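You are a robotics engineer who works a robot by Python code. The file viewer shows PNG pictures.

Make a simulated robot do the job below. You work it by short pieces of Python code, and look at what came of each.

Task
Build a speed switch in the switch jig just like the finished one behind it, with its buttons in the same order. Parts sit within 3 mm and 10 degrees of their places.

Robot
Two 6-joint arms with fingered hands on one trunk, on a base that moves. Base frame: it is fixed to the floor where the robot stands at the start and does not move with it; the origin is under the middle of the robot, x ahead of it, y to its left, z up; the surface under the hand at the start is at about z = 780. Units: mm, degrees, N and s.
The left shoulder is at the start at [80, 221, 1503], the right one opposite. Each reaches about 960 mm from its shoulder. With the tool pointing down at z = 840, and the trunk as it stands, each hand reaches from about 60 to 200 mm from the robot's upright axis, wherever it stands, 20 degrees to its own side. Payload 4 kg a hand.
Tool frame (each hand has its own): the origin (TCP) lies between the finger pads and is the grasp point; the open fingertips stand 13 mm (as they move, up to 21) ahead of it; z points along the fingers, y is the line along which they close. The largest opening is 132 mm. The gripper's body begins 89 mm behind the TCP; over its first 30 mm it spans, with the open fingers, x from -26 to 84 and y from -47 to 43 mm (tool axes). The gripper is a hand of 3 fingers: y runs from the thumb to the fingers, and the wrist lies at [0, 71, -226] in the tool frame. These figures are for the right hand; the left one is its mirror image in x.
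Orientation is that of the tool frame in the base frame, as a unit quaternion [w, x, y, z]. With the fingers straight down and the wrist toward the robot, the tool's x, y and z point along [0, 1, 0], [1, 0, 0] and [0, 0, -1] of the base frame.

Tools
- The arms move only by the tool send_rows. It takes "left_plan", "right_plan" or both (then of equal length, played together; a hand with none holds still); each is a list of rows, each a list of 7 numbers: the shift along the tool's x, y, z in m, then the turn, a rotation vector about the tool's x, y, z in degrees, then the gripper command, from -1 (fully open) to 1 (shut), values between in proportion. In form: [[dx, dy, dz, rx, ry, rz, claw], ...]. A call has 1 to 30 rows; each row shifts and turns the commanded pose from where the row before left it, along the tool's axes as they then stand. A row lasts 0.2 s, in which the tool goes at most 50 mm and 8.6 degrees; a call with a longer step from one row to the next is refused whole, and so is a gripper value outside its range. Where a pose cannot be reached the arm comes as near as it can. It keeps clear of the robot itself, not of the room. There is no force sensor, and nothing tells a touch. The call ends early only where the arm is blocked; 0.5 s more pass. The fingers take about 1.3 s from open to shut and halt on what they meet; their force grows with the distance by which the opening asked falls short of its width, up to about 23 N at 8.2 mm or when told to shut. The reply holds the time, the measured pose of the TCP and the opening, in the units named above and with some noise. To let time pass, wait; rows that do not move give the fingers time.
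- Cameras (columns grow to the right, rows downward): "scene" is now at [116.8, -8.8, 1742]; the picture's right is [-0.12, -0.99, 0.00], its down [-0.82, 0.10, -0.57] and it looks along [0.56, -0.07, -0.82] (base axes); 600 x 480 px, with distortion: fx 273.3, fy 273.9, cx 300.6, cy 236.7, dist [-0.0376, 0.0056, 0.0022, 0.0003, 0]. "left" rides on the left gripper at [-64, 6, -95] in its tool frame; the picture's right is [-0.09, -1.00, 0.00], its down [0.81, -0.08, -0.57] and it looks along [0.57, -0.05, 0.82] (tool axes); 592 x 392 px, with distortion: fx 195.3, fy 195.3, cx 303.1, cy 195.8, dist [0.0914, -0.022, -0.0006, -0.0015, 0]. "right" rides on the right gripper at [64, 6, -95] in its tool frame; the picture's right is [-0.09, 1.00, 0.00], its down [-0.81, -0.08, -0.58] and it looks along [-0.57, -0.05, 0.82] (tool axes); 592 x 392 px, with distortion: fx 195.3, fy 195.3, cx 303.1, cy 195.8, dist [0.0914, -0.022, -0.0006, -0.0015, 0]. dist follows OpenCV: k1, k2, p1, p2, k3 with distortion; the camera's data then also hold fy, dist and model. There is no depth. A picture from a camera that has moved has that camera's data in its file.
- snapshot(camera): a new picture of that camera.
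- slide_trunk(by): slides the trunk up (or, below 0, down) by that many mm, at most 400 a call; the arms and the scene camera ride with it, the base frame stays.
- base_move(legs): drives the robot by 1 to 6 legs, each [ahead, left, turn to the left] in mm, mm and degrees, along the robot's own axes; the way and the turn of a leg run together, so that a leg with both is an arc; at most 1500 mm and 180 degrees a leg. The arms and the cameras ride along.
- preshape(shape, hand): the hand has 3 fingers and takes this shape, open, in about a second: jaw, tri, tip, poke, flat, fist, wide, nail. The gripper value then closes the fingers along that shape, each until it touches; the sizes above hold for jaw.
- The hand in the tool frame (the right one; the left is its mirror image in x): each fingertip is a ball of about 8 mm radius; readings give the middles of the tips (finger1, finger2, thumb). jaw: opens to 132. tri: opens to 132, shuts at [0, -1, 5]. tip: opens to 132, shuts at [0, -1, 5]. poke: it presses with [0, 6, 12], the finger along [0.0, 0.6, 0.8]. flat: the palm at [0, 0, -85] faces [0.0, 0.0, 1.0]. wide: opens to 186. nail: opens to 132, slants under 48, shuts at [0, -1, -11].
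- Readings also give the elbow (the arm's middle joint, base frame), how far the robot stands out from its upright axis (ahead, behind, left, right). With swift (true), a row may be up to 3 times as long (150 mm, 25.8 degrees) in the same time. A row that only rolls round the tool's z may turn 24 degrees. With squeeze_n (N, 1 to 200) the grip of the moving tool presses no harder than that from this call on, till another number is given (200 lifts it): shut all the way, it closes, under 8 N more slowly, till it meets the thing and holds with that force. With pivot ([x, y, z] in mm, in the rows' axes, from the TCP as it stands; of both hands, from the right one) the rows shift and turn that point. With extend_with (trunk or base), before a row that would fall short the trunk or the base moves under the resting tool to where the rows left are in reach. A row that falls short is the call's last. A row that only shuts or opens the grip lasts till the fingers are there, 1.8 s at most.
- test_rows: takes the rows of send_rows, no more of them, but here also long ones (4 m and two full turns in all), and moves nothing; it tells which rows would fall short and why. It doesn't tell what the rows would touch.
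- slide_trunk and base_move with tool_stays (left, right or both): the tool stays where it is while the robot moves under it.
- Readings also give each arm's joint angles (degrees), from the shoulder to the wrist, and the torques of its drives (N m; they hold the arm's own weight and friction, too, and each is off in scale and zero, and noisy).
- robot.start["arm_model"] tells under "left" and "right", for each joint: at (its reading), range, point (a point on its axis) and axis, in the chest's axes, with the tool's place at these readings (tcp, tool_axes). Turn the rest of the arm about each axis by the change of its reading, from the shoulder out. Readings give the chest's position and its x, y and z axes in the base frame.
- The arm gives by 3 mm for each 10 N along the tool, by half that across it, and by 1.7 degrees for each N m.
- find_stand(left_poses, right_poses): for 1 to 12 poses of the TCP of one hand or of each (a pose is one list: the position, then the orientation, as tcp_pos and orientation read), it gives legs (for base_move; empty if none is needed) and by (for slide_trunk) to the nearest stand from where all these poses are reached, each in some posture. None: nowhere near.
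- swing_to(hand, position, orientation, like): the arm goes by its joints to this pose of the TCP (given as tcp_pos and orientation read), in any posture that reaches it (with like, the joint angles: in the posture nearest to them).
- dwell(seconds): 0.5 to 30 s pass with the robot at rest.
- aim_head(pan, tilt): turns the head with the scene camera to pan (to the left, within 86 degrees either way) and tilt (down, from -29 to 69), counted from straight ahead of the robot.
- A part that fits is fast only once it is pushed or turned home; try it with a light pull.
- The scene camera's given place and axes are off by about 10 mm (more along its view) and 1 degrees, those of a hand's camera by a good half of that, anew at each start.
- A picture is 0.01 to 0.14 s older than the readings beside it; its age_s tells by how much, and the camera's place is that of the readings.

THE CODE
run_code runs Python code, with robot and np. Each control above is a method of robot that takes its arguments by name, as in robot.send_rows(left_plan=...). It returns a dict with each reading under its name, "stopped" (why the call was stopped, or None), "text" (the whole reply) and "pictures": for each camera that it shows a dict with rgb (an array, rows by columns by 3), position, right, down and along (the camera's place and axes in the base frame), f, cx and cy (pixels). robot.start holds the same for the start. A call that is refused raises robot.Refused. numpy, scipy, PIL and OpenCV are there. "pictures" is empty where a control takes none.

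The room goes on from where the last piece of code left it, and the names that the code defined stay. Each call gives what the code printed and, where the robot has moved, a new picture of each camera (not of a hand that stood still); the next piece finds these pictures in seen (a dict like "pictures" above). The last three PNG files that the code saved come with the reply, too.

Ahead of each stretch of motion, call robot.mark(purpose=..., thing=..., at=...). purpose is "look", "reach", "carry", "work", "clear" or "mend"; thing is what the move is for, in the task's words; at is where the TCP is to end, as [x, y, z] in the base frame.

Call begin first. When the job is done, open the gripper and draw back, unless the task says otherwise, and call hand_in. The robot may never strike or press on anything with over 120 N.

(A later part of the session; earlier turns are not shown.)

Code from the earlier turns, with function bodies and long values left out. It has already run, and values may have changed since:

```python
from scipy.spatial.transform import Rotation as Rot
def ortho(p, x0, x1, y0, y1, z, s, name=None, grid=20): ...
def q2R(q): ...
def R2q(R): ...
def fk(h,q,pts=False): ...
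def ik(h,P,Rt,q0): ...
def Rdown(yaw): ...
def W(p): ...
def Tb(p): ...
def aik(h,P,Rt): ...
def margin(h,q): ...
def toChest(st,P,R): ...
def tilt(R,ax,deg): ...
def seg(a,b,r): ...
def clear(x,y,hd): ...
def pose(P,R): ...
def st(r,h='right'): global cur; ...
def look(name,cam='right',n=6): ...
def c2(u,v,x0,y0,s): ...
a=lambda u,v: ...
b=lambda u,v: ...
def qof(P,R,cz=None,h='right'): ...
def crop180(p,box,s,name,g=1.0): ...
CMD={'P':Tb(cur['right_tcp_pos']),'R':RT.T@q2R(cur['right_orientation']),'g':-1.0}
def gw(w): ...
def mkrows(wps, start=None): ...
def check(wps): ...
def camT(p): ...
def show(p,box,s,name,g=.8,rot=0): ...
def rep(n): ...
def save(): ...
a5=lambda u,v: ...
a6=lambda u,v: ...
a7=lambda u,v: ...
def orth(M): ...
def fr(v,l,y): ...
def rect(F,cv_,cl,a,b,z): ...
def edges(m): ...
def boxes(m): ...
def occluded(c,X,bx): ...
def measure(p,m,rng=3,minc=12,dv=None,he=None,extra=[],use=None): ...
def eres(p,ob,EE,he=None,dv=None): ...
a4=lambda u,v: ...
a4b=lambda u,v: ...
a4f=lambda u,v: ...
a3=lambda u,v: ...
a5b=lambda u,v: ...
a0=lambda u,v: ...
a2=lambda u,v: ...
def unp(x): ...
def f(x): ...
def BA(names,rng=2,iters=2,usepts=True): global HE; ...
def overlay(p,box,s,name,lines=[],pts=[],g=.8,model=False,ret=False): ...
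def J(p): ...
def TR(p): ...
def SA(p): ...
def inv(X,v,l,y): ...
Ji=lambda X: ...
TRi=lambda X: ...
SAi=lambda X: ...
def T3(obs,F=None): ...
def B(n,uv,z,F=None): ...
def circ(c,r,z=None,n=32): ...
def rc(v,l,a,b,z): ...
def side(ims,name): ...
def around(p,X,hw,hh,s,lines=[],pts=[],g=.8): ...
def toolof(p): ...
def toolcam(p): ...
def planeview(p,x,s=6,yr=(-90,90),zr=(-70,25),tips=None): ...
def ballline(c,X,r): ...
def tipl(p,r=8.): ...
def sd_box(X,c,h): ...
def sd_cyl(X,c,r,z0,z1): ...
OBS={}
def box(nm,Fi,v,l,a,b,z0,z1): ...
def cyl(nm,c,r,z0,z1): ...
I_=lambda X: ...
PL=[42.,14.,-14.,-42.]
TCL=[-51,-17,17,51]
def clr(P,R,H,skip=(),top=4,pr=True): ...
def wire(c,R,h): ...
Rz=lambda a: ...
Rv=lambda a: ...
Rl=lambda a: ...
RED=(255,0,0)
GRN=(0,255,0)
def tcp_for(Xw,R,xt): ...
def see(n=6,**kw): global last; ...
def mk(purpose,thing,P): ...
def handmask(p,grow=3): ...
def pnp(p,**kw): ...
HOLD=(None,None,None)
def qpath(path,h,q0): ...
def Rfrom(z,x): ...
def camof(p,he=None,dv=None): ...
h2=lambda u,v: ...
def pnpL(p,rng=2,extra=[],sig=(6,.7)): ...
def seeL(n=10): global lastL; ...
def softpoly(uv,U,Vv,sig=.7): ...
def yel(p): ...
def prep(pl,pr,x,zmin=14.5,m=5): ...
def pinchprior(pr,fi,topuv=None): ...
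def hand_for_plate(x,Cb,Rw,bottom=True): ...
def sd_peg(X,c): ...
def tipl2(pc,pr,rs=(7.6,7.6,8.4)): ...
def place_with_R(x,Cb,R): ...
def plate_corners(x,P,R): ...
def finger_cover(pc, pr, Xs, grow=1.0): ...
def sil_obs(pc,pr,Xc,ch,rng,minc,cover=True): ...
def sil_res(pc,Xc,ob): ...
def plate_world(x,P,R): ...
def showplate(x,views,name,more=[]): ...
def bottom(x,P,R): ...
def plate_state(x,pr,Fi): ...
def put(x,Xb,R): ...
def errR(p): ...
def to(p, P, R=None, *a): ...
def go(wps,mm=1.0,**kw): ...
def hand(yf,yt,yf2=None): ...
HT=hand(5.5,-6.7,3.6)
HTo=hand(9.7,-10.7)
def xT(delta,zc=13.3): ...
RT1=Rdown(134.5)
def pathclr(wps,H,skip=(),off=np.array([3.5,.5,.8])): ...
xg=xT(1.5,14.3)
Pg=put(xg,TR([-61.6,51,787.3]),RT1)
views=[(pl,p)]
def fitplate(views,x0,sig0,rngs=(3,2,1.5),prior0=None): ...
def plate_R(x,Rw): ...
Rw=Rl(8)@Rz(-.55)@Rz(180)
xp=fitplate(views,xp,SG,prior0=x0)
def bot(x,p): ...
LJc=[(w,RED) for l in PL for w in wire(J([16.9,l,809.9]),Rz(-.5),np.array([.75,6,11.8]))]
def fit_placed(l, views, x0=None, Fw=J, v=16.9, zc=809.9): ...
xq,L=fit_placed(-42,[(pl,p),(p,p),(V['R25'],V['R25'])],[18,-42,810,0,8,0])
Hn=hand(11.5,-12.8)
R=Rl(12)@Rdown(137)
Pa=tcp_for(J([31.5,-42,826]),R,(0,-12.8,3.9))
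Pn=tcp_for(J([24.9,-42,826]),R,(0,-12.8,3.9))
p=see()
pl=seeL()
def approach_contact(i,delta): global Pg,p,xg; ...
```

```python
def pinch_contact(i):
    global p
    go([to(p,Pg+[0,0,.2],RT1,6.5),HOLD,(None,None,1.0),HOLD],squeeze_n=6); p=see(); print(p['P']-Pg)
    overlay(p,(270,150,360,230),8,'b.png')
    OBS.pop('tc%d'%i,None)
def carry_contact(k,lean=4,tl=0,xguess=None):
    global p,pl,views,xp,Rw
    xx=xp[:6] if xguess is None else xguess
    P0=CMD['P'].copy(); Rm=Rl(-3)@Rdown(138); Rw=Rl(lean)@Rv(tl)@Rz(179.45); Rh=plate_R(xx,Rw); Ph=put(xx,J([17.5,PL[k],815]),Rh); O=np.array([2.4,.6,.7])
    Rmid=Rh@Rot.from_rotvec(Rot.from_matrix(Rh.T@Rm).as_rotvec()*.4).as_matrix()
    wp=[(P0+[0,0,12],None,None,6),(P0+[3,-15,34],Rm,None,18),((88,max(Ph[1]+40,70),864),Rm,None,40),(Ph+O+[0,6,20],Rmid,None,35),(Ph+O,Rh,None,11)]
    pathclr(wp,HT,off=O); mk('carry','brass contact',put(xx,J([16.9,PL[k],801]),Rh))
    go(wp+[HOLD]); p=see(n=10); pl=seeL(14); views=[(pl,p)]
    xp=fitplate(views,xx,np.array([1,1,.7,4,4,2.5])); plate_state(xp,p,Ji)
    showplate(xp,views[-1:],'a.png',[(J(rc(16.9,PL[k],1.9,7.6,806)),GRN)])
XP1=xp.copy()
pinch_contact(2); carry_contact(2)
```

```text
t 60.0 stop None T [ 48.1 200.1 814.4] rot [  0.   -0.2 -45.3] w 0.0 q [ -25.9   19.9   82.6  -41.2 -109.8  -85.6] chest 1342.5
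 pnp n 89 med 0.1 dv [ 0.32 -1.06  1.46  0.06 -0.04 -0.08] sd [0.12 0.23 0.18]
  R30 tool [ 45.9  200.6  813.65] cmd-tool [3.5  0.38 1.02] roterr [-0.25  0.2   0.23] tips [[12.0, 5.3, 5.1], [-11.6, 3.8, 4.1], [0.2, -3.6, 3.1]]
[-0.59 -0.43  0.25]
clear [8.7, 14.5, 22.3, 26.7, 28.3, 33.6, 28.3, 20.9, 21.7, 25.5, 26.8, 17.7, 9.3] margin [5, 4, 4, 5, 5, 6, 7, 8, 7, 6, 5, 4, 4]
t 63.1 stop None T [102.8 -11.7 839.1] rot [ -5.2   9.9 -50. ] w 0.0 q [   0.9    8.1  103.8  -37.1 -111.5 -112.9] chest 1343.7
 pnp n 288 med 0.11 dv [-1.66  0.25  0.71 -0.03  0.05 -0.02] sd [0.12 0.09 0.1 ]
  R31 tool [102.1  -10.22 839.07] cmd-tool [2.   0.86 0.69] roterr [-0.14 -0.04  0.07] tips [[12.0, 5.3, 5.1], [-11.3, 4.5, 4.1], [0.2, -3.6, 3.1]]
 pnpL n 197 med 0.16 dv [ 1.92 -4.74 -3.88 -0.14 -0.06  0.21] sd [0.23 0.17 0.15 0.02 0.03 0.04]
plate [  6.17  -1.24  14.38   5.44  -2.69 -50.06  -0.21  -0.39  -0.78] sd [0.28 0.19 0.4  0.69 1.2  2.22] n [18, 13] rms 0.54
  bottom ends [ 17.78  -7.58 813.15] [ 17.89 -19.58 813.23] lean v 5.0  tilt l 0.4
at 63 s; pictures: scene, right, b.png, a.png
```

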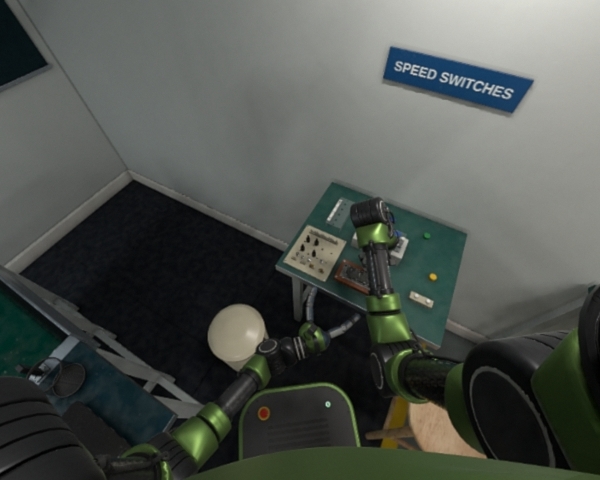

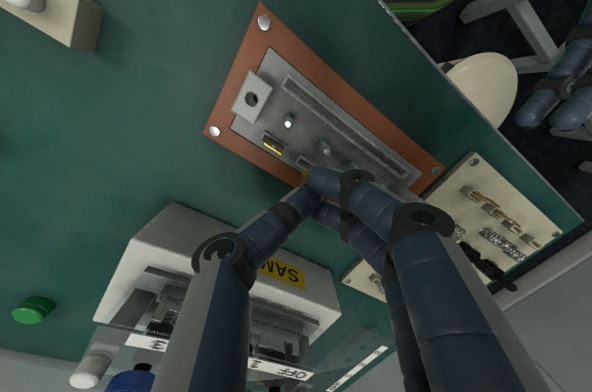

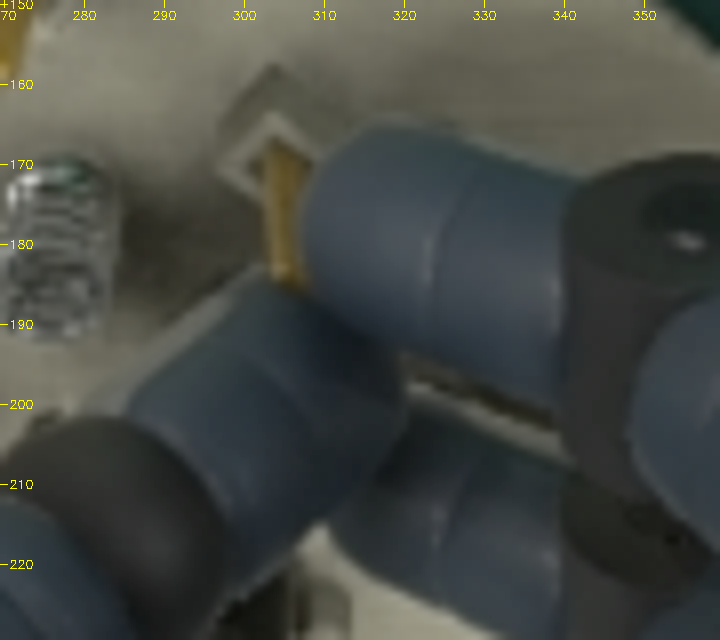

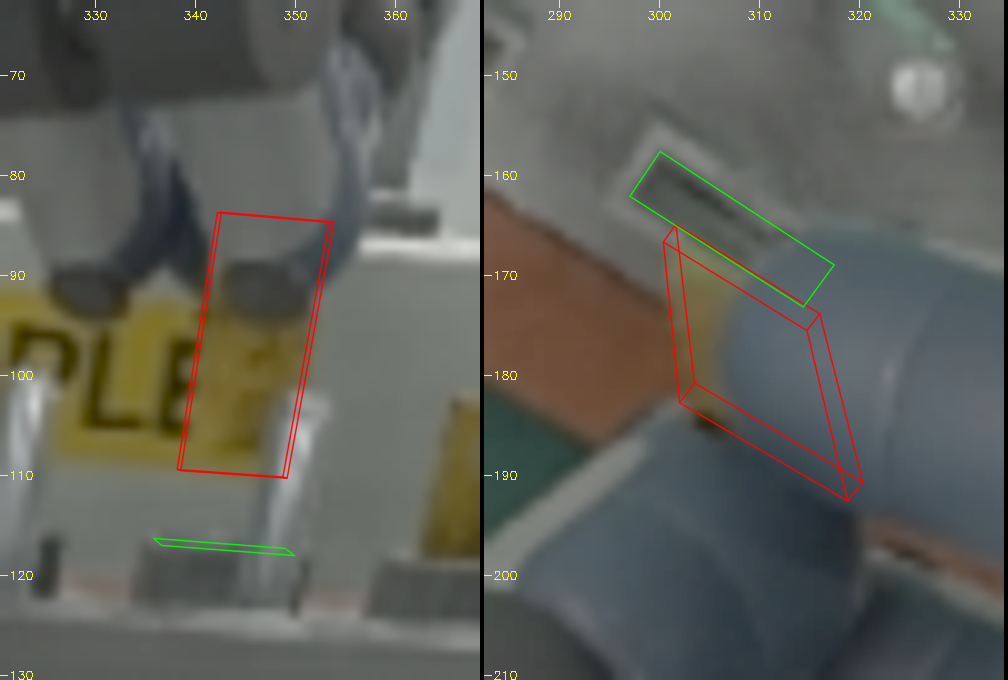

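```python
def lower_to_mouth(k,dz,xprior):
    global p,pl,xp
    d=J([17.4,PL[k],0])-bot(xp,p); d[2]=dz; print(d)
    go([(CMD['P']+d,None,None,3.5)]); p=see(n=10); pl=seeL(14)
    xp=fitplate([(pl,p)],xp,np.array([1,1,.7,4,4,2.5]),rngs=(2,1.5),prior0=xprior); plate_state(xp,p,Ji)
    showplate(xp,[(pl,p)],'a.png',[(J(rc(16.9,PL[k],1.9,7.6,806)),GRN)])
    clr(p['P']+[0,0,-6],p['R'],hand(5.2,-3.6,4.4),top=3); clr(p['P']+[0,0,-6],p['R'],HTo,top=3)
lower_to_mouth(2,-6.5,XP1[:6])
```

```text
[-0.44 -0.42 -6.5 ]
t 63.9 stop None T [103.7 -11.3 833.2] rot [ -5.3   9.9 -49.9] w 0.0 q [   1.     7.9  103.   -36.9 -110.7 -112.3] chest 1343.7
 pnp n 286 med 0.1 dv [-0.82 -0.72 -0.02 -0.    0.01  0.02] sd [0.11 0.08 0.09]
  R32 tool [102.25 -10.56 832.63] cmd-tool [1.41 0.79 0.63] roterr [-0.25  0.04  0.02] tips [[11.6, 3.9, 4.9], [-11.6, 4.4, 3.8], [0.2, -3.6, 3.1]]
 pnpL n 196 med 0.17 dv [ 1.9  -4.76 -3.82 -0.13 -0.05  0.21] sd [0.23 0.17 0.15 0.02 0.03 0.04]
plate [  6.59  -1.44  13.11   5.22  -1.94 -49.75  -0.02  -0.09   0.03] sd [0.29 0.19 0.4  0.69 1.24 2.4 ] n [14, 11] rms 0.42
  bottom ends [ 18.06  -8.18 808.77] [ 18.12 -20.18 809.  ] lean v 5.5  tilt l 1.0
[(2.6, 'peg2', 'f1:0'), (9.4, 'rim2', 'th:0'), (10.7, 'rim1', 'f2:0')]
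[(1.1, 'peg2', 'f1:0'), (9.3, 'rim1', 'f2:0'), (10.2, 'peg1', 'f1:5')]
at 64 s; pictures: scene, right, a.png
```

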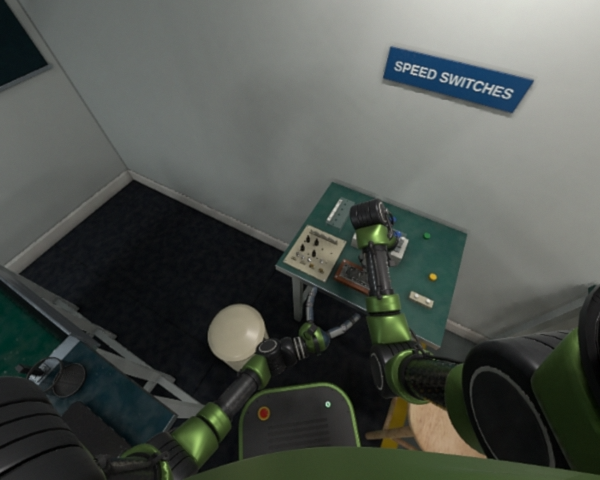

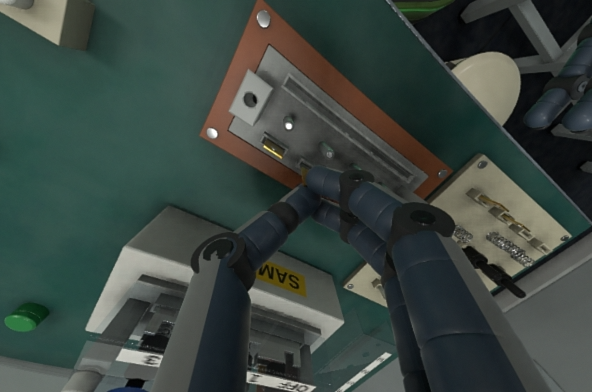

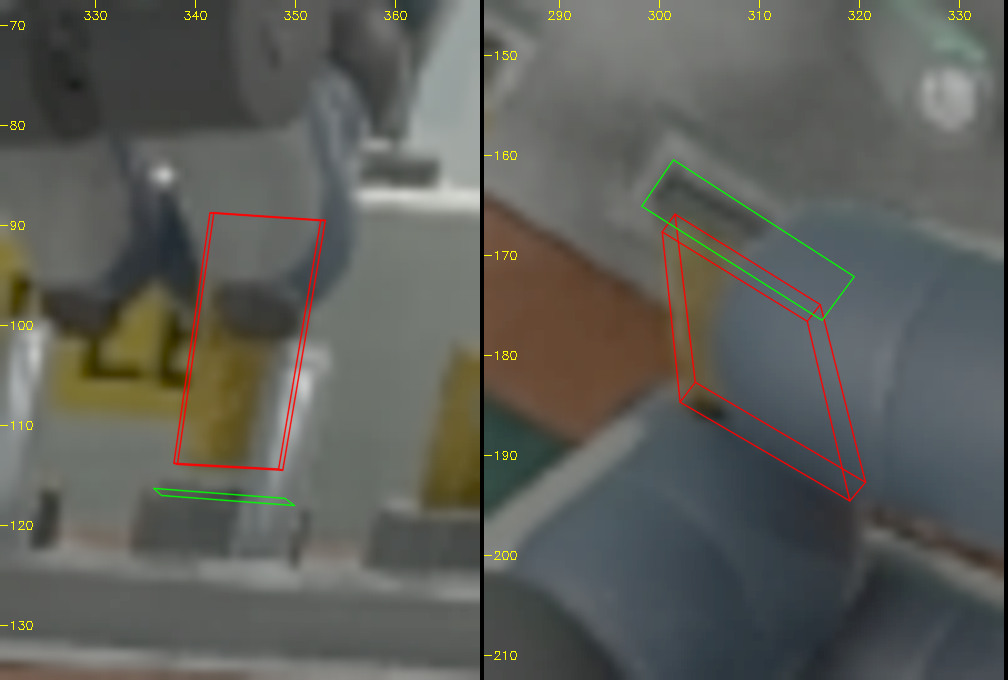

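```python
def insert_release(k,vb=17.2,zb=802.0):
    global p,pl
    b=bot(xp,p); P0=CMD['P'].copy(); d1=J([vb,PL[k],min(b[2]-.5,806.8)])-b; d2=J([vb,PL[k],zb])-b
    go([(P0+d1,None,None,2.5),(P0+d2,None,None,2.5)]); p=see(n=6); pl=seeL(8); plate_state(xp,p,Ji)
    showplate(xp,[(pl,p)],'a.png',[(J(rc(16.9,PL[k],1.9,7.6,806)),GRN)])
insert_release(2)
```

```text
t 65.1 stop None T [101.6 -12.3 824.7] rot [ -5.2   9.9 -50. ] w 0.0 q [   0.9    7.5  102.4  -36.7 -109.9 -111.5] chest 1343.7
 pnp n 280 med 0.11 dv [-0.2  -0.43  0.29 -0.01  0.02 -0.05] sd [0.11 0.08 0.09]
  R33 tool [100.96 -10.74 826.05] cmd-tool [1.82 1.15 0.33] roterr [-0.19 -0.09  0.01] tips [[11.6, 3.9, 4.9], [-11.6, 4.4, 3.8], [0.2, -3.6, 3.1]]
 pnpL n 196 med 0.18 dv [ 1.87 -4.77 -3.75 -0.13 -0.04  0.22] sd [0.23 0.17 0.15 0.02 0.03 0.04]
  bottom ends [ 16.82  -8.34 802.17] [ 16.88 -20.34 802.39] lean v 5.4  tilt l 1.0
at 65 s; pictures: scene, right, a.png
```

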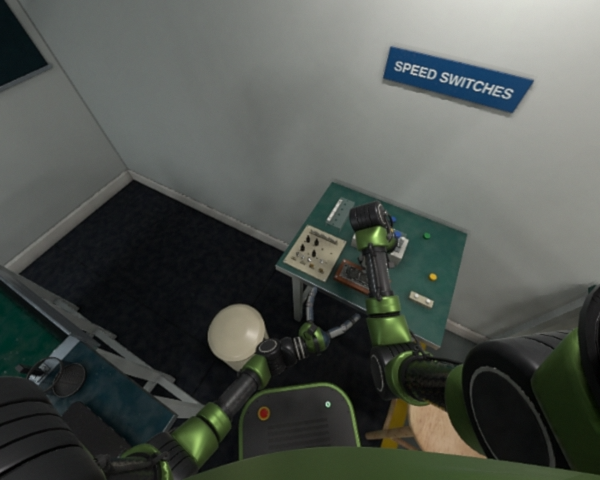

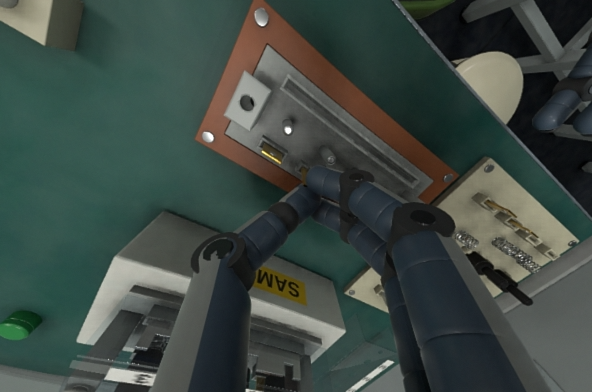

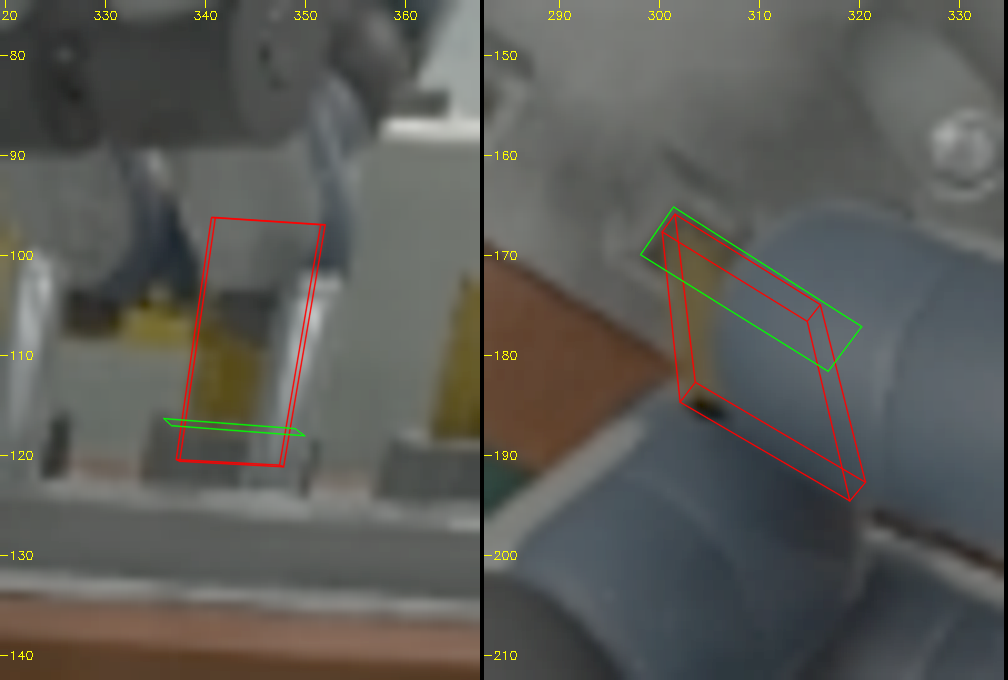

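```python
def release_contact(k):
    global p,pl,xq
    mk('clear','brass contact',p['P']+[0,0,7])
    go([(CMD['P']+[-.7,0,0],None,None),(None,None,gw(5)),(CMD['P']+[0,0,6],None,None,6)]); p=see(n=8); pl=seeL(10)
    xq,L=fit_placed(PL[k],[(p,p)],[17.5,PL[k],810.4,0,4,0])
    side([around(pl,J([16.9,PL[k],815]),24,24,12,LJc,g=.6),around(p,J([16.9,PL[k],815]),30,24,12,LJc,g=.6)],'a.png')
LJc=[(w,RED) for l in PL for w in wire(J([16.9,l,810.3]),Rz(-.5),np.array([.75,6,11.8]))]
release_contact(2)
```

```text
t 67.2 stop None T [102.3 -12.  831.7] rot [ -5.2   9.9 -50. ] w 6.3 q [   0.9    7.7  103.1  -36.9 -110.6 -112.1] chest 1343.6
 pnp n 283 med 0.11 dv [-0.53  0.59  0.96  0.    0.02 -0.02] sd [0.12 0.1  0.1 ]
  R34 tool [101.06 -10.9  831.46] cmd-tool [1.72 1.31 0.92] roterr [-0.21 -0.01  0.04] tips [[12.4, 11.3, 4.7], [-11.9, 10.1, 4.7], [-0.3, -10.7, 3.5]]
 pnpL n 192 med 0.17 dv [ 1.84 -4.79 -3.72 -0.13 -0.02  0.23] sd [0.23 0.17 0.15 0.02 0.03 0.04]
placed [ 17.72 -13.63 810.64  -1.65   6.91  -0.21] sd [0.33 0.38 1.82 2.39 2.23 2.58] [11]
at 67 s; pictures: scene, right, a.png
```

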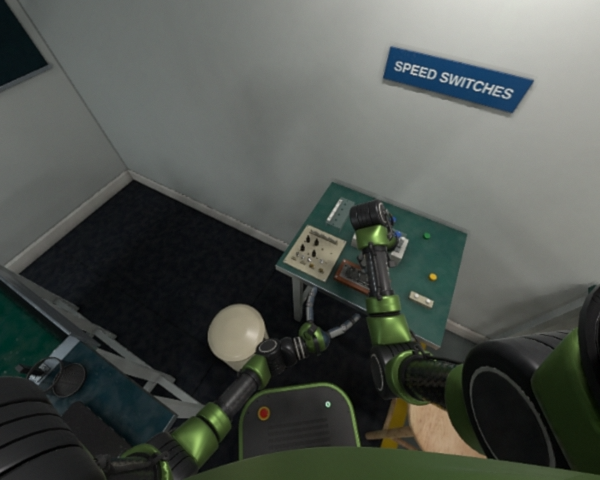

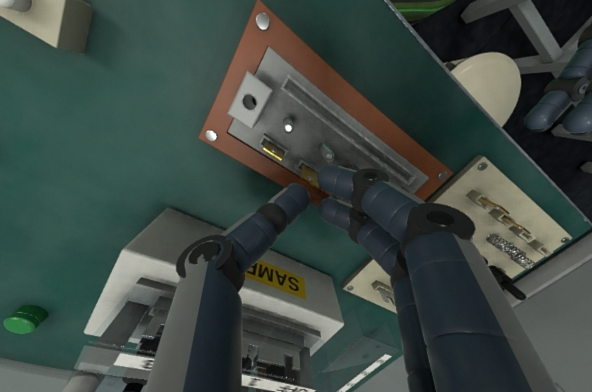

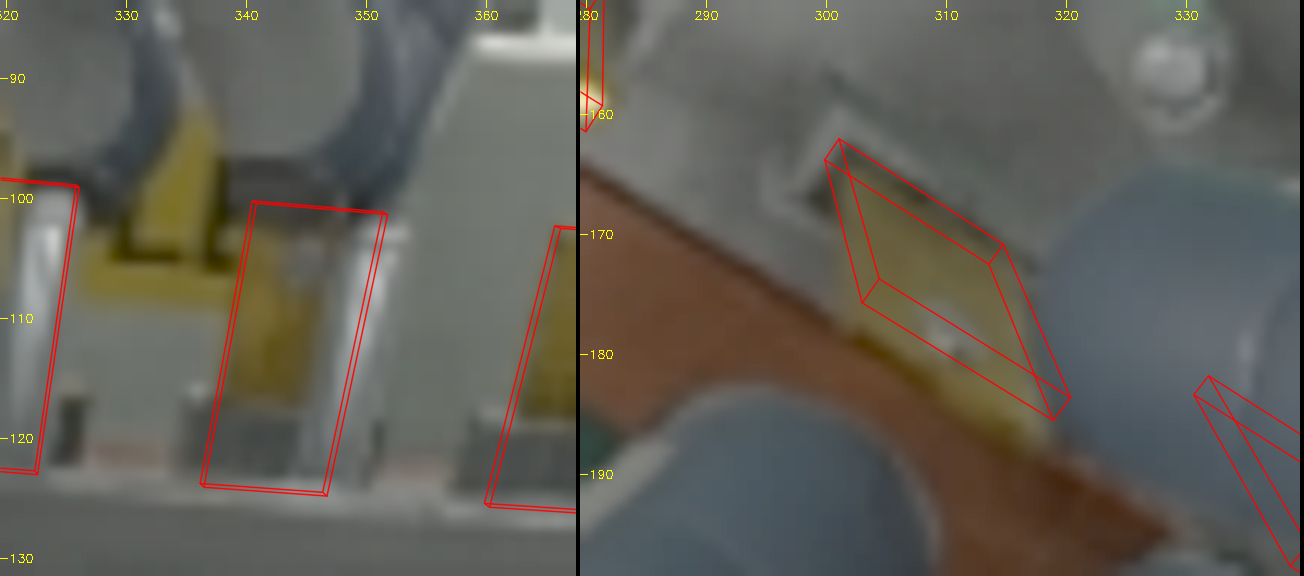

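```python
def nudge(k,vt=25.6,dl=0):
    global p,pl,xq
    t=p['tips']; yt=t[2][1]; R=p['R']; th=Ji(p['P']+R@[0,yt,3.9]); Pn=tcp_for(J([vt,PL[k]+dl,826.2]),R,(0,yt,3.9)); print('thumb now',th)
    clr(Pn,R,hand(t[0][1],yt,t[1][1]),top=3)
    mk('work','brass contact',Pn)
    go([to(p,Pn,None,2.5)]); p=see(); print(p['P']-Pn); pl=seeL()
    side([around(pl,J([16.9,PL[k],815]),24,24,12,LJc,g=.6),around(p,J([16.9,PL[k],815]),30,24,12,LJc,g=.6)],'a.png')
nudge(2,25.3,-1.5)
```

```text
thumb now [ 30.63 -16.89 826.42]
[(1.0, 'peg2', 'f1:0'), (10.4, 'peg1', 'f2:3'), (12.3, 'rim1', 'f2:0')]
t 68.3 stop None T [ 97.7 -10.2 831.3] rot [ -5.2   9.9 -50.1] w 5.0 q [   0.3    7.3  103.6  -36.9 -111.  -111.7] chest 1343.6
 pnp n 280 med 0.11 dv [-1.39  0.36  0.43 -0.03  0.06  0.03] sd [0.12 0.1  0.11]
  R35 tool [ 96.4   -8.64 831.69] cmd-tool [1.06 0.5  0.47] roterr [-0.19 -0.07  0.  ] tips [[12.4, 11.3, 4.7], [-12.0, 10.3, 6.2], [-0.3, -10.7, 3.5]]
[0.66 0.82 0.44]
 pnpL n 196 med 0.18 dv [ 1.83 -4.82 -3.67 -0.13 -0.01  0.23] sd [0.24 0.17 0.15 0.02 0.03 0.04]
at 68 s; pictures: scene, right, a.png
```

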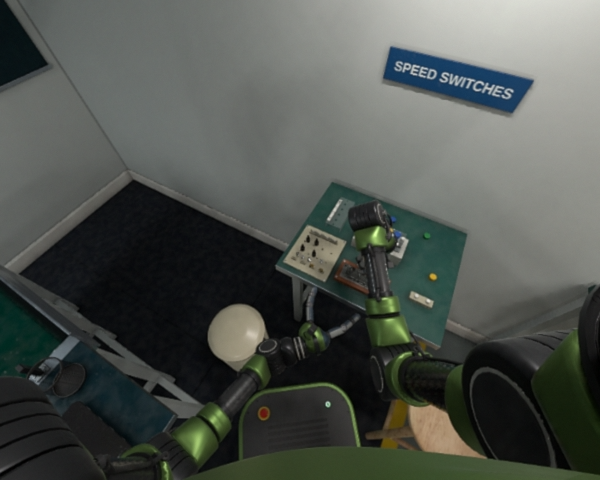

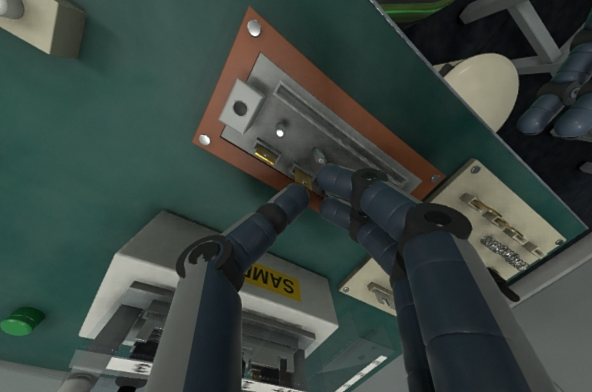

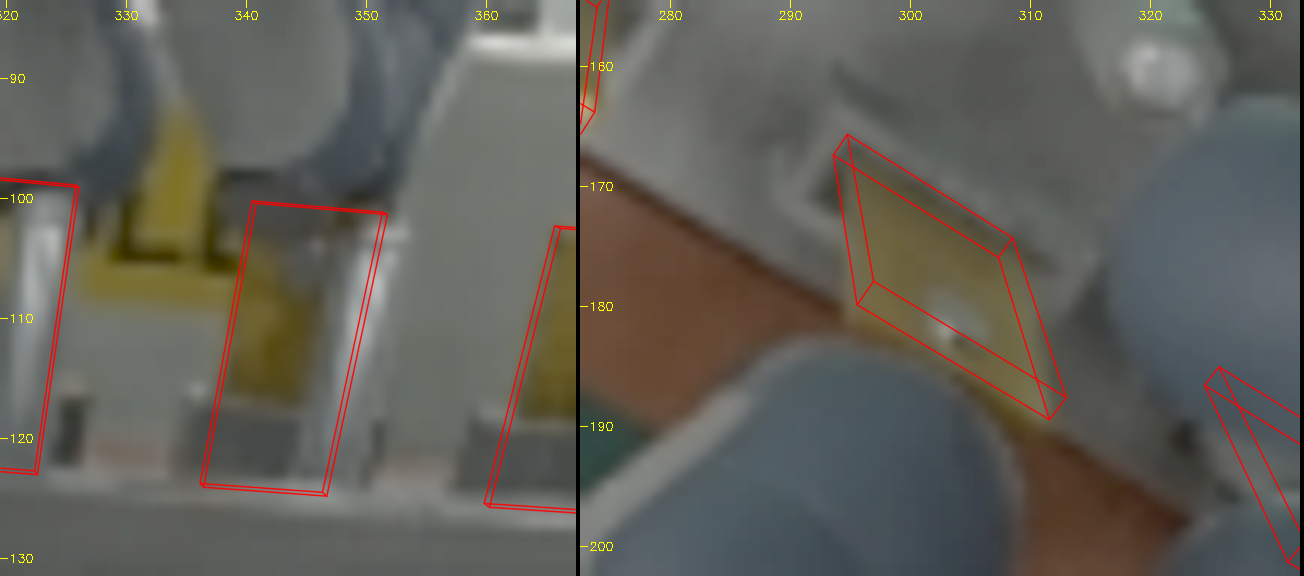

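```python
go([(CMD['P']+[-1.9,0,0],None,None,2)]); p=see(); pl=seeL(); k=2; print(Ji(p['P']+p['R']@[0,-10.7,3.9]))
side([around(pl,J([16.9,PL[k],815]),24,24,12,LJc,g=.6),around(p,J([16.9,PL[k],815]),30,24,12,LJc,g=.6)],'a.png')
```

```text
t 69.1 stop None T [ 95.8 -10.1 830.9] rot [ -5.2   9.9 -50.1] w 5.0 q [   0.1    7.1  104.   -37.  -111.2 -111.7] chest 1343.6
 pnp n 274 med 0.11 dv [ 0.48 -0.6   0.06 -0.04 -0.01 -0.02] sd [0.12 0.1  0.11]
  R36 tool [ 94.54  -8.7  832.26] cmd-tool [ 1.02  0.55 -0.09] roterr [-0.21 -0.   -0.  ] tips [[12.4, 11.3, 4.7], [-12.0, 10.3, 6.2], [-0.3, -10.7, 3.5]]
 pnpL n 198 med 0.17 dv [ 1.79 -4.86 -3.62 -0.13 -0.01  0.24] sd [0.24 0.17 0.15 0.03 0.03 0.04]
[ 24.09 -14.76 827.21]
at 69 s; pictures: scene, a.png
```

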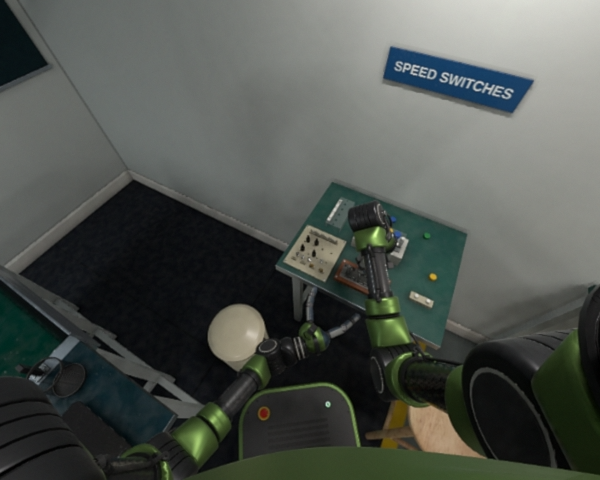

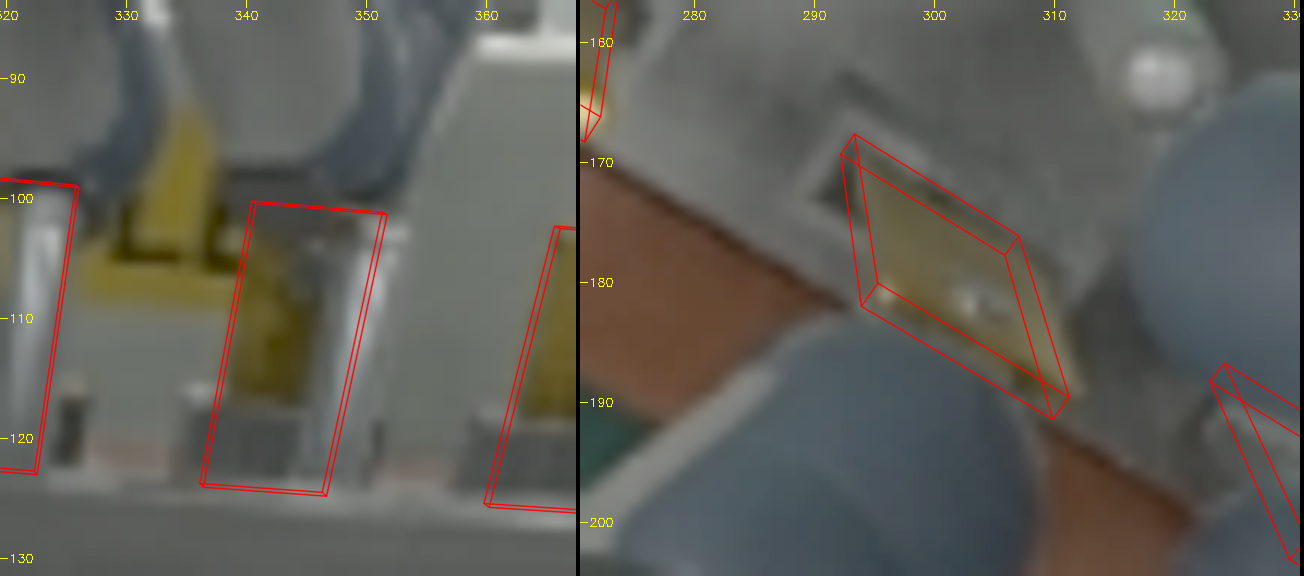

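```python
box('c2',Ji,16.9,-14,.8,6,790,822)
for dl in (-2,-1,0):
  for lean,tl in ((5,0),(5,4),(7,4),(7,8)):
    xx=np.array([6.6+dl*.64,-1.4-dl*.77,13.2,5.5,-2.5,-50]); R=plate_R(xx,Rl(lean)@Rv(tl)@Rz(179.45)); P=put(xx,J([16.9,42,802]),R)
    print(dl,lean,tl,round(margin('right',qof(P,R))),round(margin('right',qof(P+[0,0,14],R))),round(clr(P,R,hand(5,-3.6,4.4),pr=False),1),end=' '); clr(P+[-.5,0,0],R,hand(10.5,-10.7),top=2)
approach_contact(1,0.3)
```

```text
-2 5 0 3 2 0.7 [(-2.1, 'post1', 'f1:4'), (-1.7, 'peg0', 'f1:0')]
-2 5 4 5 3 0.9 [(-2.1, 'peg0', 'f1:0'), (-0.0, 'post1', 'f1:4')]
-2 7 4 4 2 1.7 [(-1.2, 'peg0', 'f1:0'), (0.2, 'post1', 'f1:4')]
-2 7 8 5 3 1.9 [(-1.4, 'peg0', 'f1:0'), (2.3, 'post1', 'f1:4')]
-1 5 0 3 2 -0.0 [(-2.9, 'post1', 'f1:4'), (-1.2, 'peg0', 'f1:0')]
-1 5 4 5 3 0.9 [(-1.7, 'peg0', 'f1:0'), (-0.8, 'post1', 'f1:4')]
-1 7 4 4 2 1.7 [(-0.9, 'peg0', 'f1:0'), (-0.6, 'post1', 'f1:4')]
-1 7 8 5 3 1.8 [(-1.2, 'peg0', 'f1:0'), (1.5, 'post1', 'f1:4')]
0 5 0 3 2 -0.8 [(-3.5, 'post1', 'f1:4'), (-0.7, 'peg0', 'f1:0')]
0 5 4 5 3 1.0 [(-1.5, 'post1', 'f1:4'), (-1.3, 'peg0', 'f1:0')]
0 7 4 4 2 1.5 [(-1.3, 'post1', 'f1:3'), (-0.5, 'peg0', 'f1:0')]
0 7 8 5 3 1.8 [(-0.9, 'peg0', 'f1:0'), (0.8, 'post1', 'f1:3')]
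clear [2.8, 8.4, 16.0, 21.1, 14.6, 22.1, 29.2, 21.8, 14.9, 7.7] margin [3, 2, 7, 11, 9, 7, 5, 4, 4, 4]
t 71.8 stop None T [ 48.7 164.9 824. ] rot [ -0.2   0.1 -45.5] w 5.0 q [ -23.6   15.7   90.6  -41.9 -111.5  -90. ] chest 1343.5
 pnp n 207 med 0.14 dv [-0.81 -0.93  1.72  0.02  0.04  0.07] sd [0.11 0.13 0.15]
  R37 tool [ 46.93 165.38 824.9 ] cmd-tool [2.46 1.05 2.8 ] roterr [0.05 0.3  0.07] tips [[12.4, 11.3, 4.7], [-12.0, 10.3, 6.2], [-0.3, -10.7, 3.5]]
to go [ -0.74   0.45 -11.5 ]
at 72 s; pictures: scene, right, a.png
```

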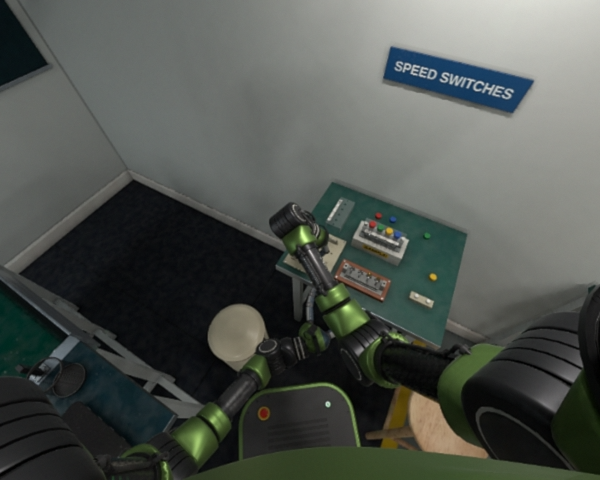

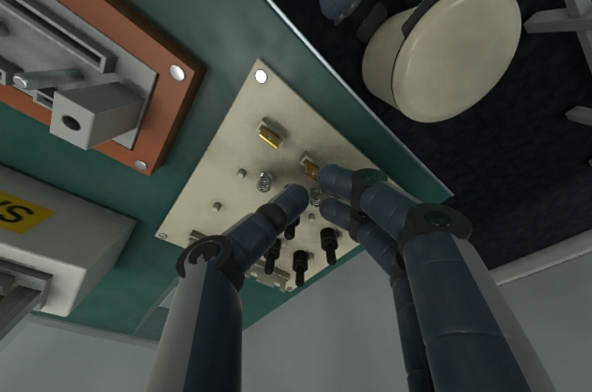

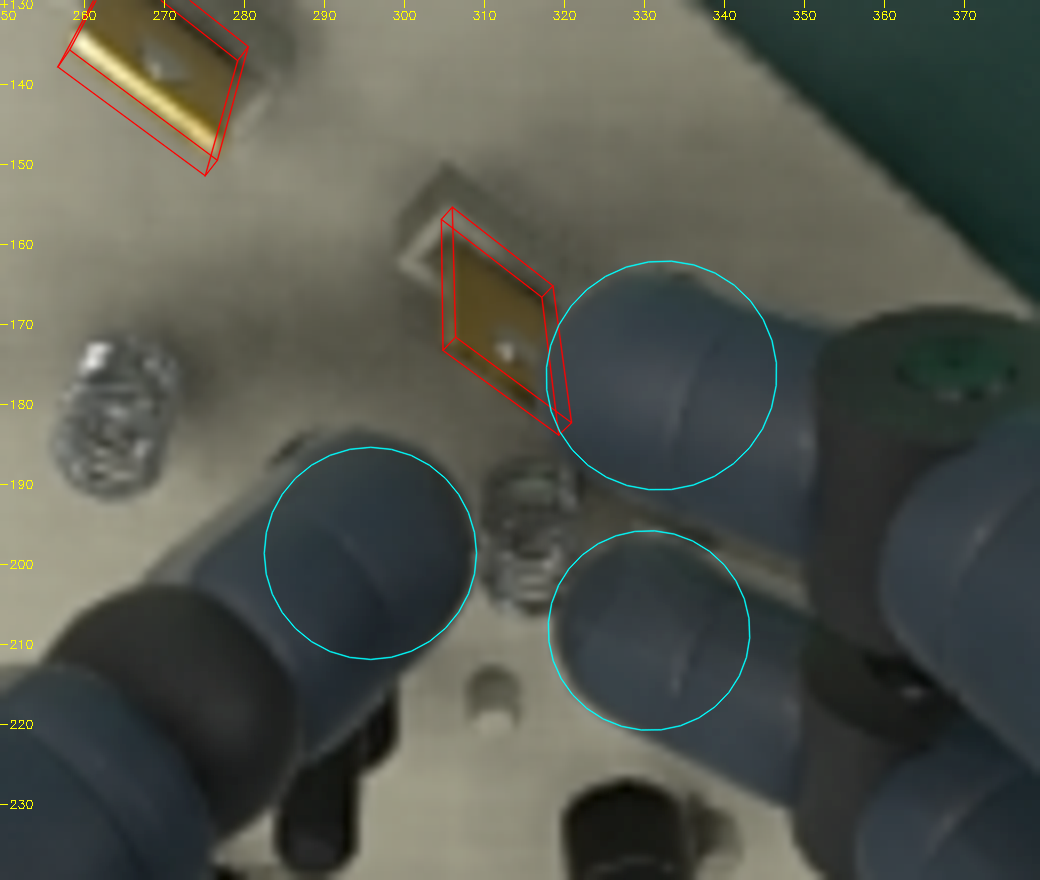

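```python
def pinch_contact(i,oz=1.4):
    global p
    w=list(to(p,Pg,RT1,6.5)); w[0][2]=Pg[2]+oz
    go([tuple(w)]); p=see(n=4); e=Pg-p['P']; print('err',e)
    pre=[to(p,Pg,None,3)] if np.abs(e).max()>.8 else []
    go(pre+[(None,None,1.0),HOLD],squeeze_n=6); p=see(); print(p['P']-Pg)
    overlay(p,(270,150,360,230),8,'b.png')
    OBS.pop('tc%d'%i,None)
pinch_contact(1)
```

```text
t 72.6 stop None T [ 47.3 165.9 812.6] rot [  0.    0.  -45.4] w 5.0 q [ -23.9   15.4   89.1  -41.6 -110.2  -88.5] chest 1343.5
 pnp n 195 med 0.14 dv [-0.14 -0.43  0.46  0.02  0.05  0.09] sd [0.1  0.13 0.14]
  R38 tool [ 45.72 166.72 813.9 ] cmd-tool [2.94 0.15 0.9 ] roterr [0.   0.45 0.15] tips [[12.4, 11.3, 4.7], [-12.0, 10.3, 6.2], [-0.3, -10.7, 3.5]]
err [ 0.47 -0.89 -0.5 ]
t 73.9 stop None T [ 48.2 164.5 812. ] rot [  0.    0.  -45.4] w 0.0 q [ -23.7   15.3   89.1  -41.6 -110.   -88.6] chest 1343.4
 pnp n 191 med 0.15 dv [ 0.06 -1.02  0.87  0.03  0.11  0.07] sd [0.1  0.13 0.15]
  R39 tool [ 46.69 165.62 813.11] cmd-tool [2.44 0.37 1.19] roterr [0.07 0.39 0.21] tips [[11.6, 4.4, 4.6], [-11.7, 3.2, 5.3], [0.2, -4.9, 4.3]]
[ 0.49 -0.21 -0.29]
at 74 s; pictures: scene, right, b.png
```

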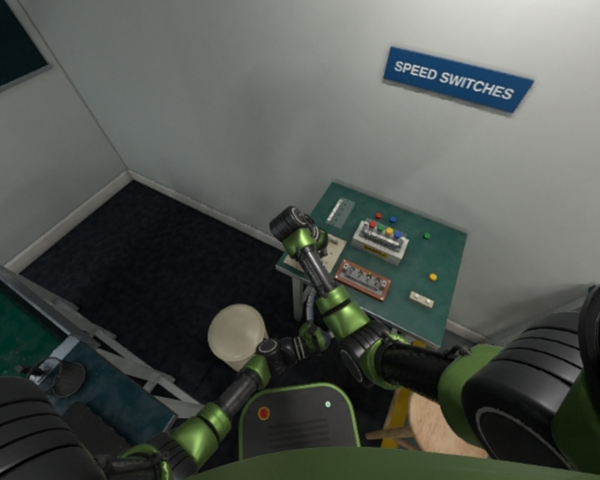

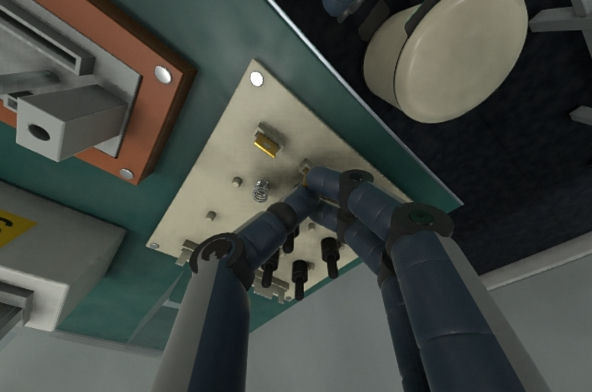

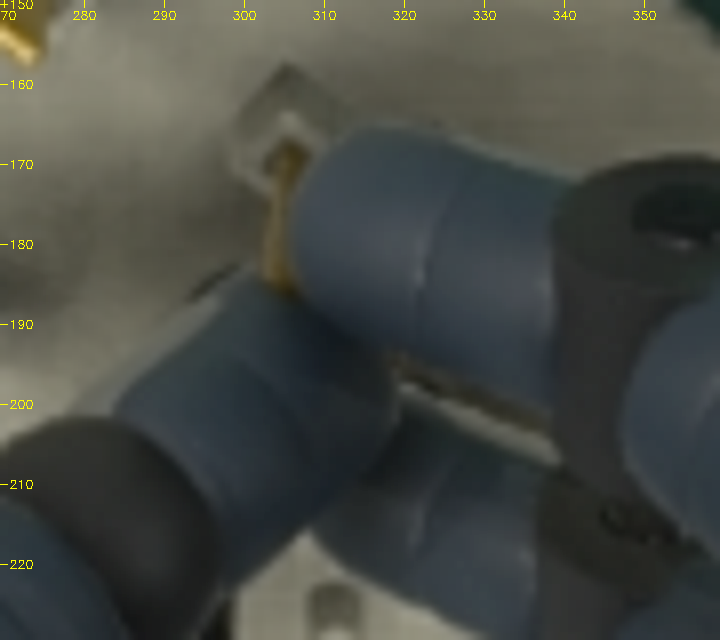

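```python
def carry_contact(k,lean=4,tl=0,xguess=None):
    global p,pl,views,xp,Rw
    xx=xp[:6] if xguess is None else xguess
    P0=CMD['P'].copy(); Rm=Rl(-3)@Rdown(138); Rw=Rl(lean)@Rv(tl)@Rz(179.45); Rh=plate_R(xx,Rw); Ph=put(xx,J([17.5,PL[k],813]),Rh); O=np.array([2.2,.7,.7])
    Rmid=Rh@Rot.from_rotvec(Rot.from_matrix(Rh.T@Rm).as_rotvec()*.4).as_matrix()
    wp=[(P0+[0,0,12],None,None,6),(P0+[3,-12,34],Rm,None,18),((88,max(Ph[1]+35,70),866),Rm,None,35),(Ph+O+[0,4,22],Rmid,None,35),(Ph+O,Rh,None,11)]
    pathclr(wp,HT,off=O); mk('carry','brass contact',put(xx,J([16.9,PL[k],801]),Rh))
    go(wp+[HOLD]); p=see(n=10); pl=seeL(14); views=[(pl,p)]
    xp=fitplate(views,xx,np.array([1,1,.5,4,4,2.5])); plate_state(xp,p,Ji)
    showplate(xp,views[-1:],'a.png',[(J(rc(16.9,PL[k],1.9,7.6,806)),GRN)])
xgs=np.array([5.8,-1,13.4,4,-2,-50.])
carry_contact(0,7,6,xgs)
```

```text
clear [7.8, 13.7, 22.2, 27.1, 30.1, 31.1, 23.1, 20.7, 21.8, 16.3, 11.9, 7.7] margin [5, 4, 4, 5, 6, 7, 8, 6, 5, 4, 4, 4]
t 76.8 stop None T [102.2  40.4 837.2] rot [  0.5  12.8 -50.6] w 0.0 q [  -2.    10.9  100.8  -31.2 -111.8 -105.7] chest 1342.7
 pnp n 266 med 0.12 dv [-0.11 -0.04  0.32  0.03  0.01 -0.  ] sd [0.11 0.11 0.07]
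  R40 tool [101.84  42.67 837.76] cmd-tool [ 2.74 -0.26  0.36] roterr [-0.23 -0.2  -0.07] tips [[11.6, 4.4, 4.6], [-11.7, 3.2, 5.3], [0.2, -5.0, 2.8]]
 pnpL n 188 med 0.15 dv [ 1.77 -4.81 -3.62 -0.14 -0.    0.25] sd [0.23 0.18 0.15 0.02 0.03 0.04]
plate [  5.51  -1.27  13.75   3.83  -1.72 -50.19  -0.04   0.16  -0.3 ] sd [0.29 0.18 0.35 0.67 1.19 2.39] n [13, 12] rms 0.43
  bottom ends [ 17.32  48.98 813.18] [ 17.2   37.04 812.03] lean v 7.0  tilt l -5.6
at 77 s; pictures: scene, right, a.png
```

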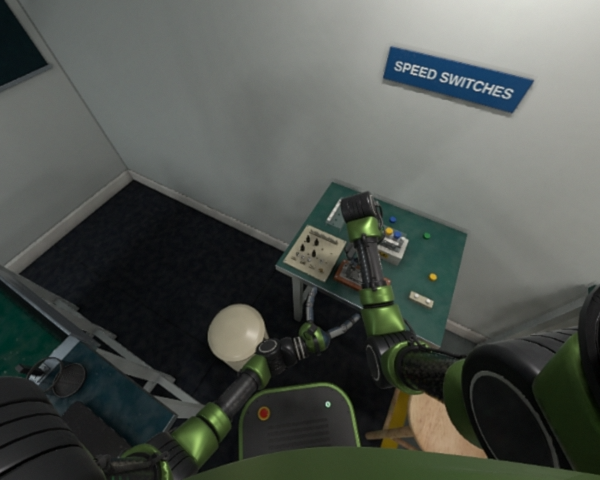

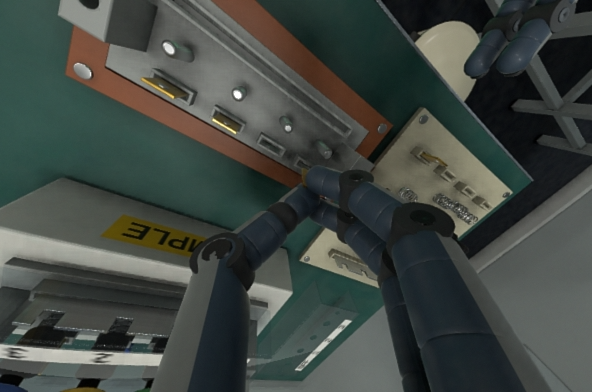

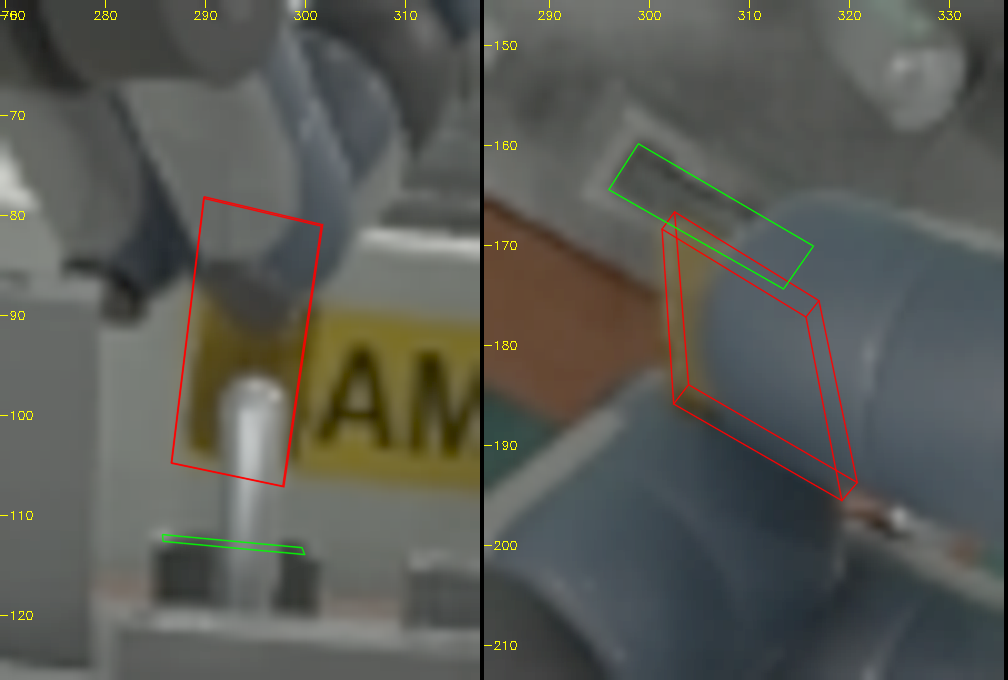

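```python
def lower_to_mouth(k,dz,xprior,vb=17.1,dl=0):
    global p,pl,xp
    d=J([vb,PL[k]+dl,0])-bot(xp,p); d[2]=dz; print(d)
    go([(CMD['P']+d,None,None,3.5)]); p=see(n=10); pl=seeL(14)
    xp=fitplate([(pl,p)],xp,np.array([1,1,.5,4,4,2.5]),rngs=(2,1.5),prior0=xprior); plate_state(xp,p,Ji)
    showplate(xp,[(pl,p)],'a.png',[(J(rc(16.9,PL[k],1.9,7.6,806)),GRN)])
    clr(p['P']+[0,0,-5],p['R'],hand(4.6,-4.5,3.8),top=3); clr(p['P']+[0,0,-5],p['R'],HTo,top=3)
lower_to_mouth(0,-5,xgs,dl=0.3)
```

```text
[-0.17 -0.71 -5.  ]
t 77.7 stop None T [103.3  40.4 831.8] rot [  0.5  12.8 -50.6] w 0.0 q [  -1.8   10.7  100.2  -31.  -111.  -105.3] chest 1342.6
 pnp n 263 med 0.12 dv [ 0.06  0.81  0.19 -0.02 -0.05 -0.02] sd [0.11 0.11 0.07]
  R41 tool [102.28  41.39 832.65] cmd-tool [2.14 0.32 0.47] roterr [-0.2  -0.19 -0.12] tips [[11.6, 4.4, 4.6], [-11.7, 3.2, 5.3], [0.2, -5.0, 2.8]]
 pnpL n 178 med 0.15 dv [ 1.74 -4.83 -3.62 -0.14 -0.01  0.26] sd [0.24 0.18 0.15 0.02 0.03 0.04]
plate [  5.49  -1.22  13.71   3.61  -2.26 -50.62   0.06   1.15   0.13] sd [0.34 0.17 0.47 0.67 1.19 2.4 ] n [10, 12] rms 0.64
  bottom ends [ 17.82  48.87 808.62] [ 17.76  36.94 807.33] lean v 7.0  tilt l -6.2
[(2.4, 'peg0', 'f1:1'), (4.2, 'post1', 'f1:5'), (9.9, 'rim0', 'th:0')]
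[(0.0, 'peg0', 'f1:0'), (1.5, 'post1', 'f1:4'), (10.6, 'rim0', 'th:0')]
at 78 s; pictures: scene, right, a.png
```

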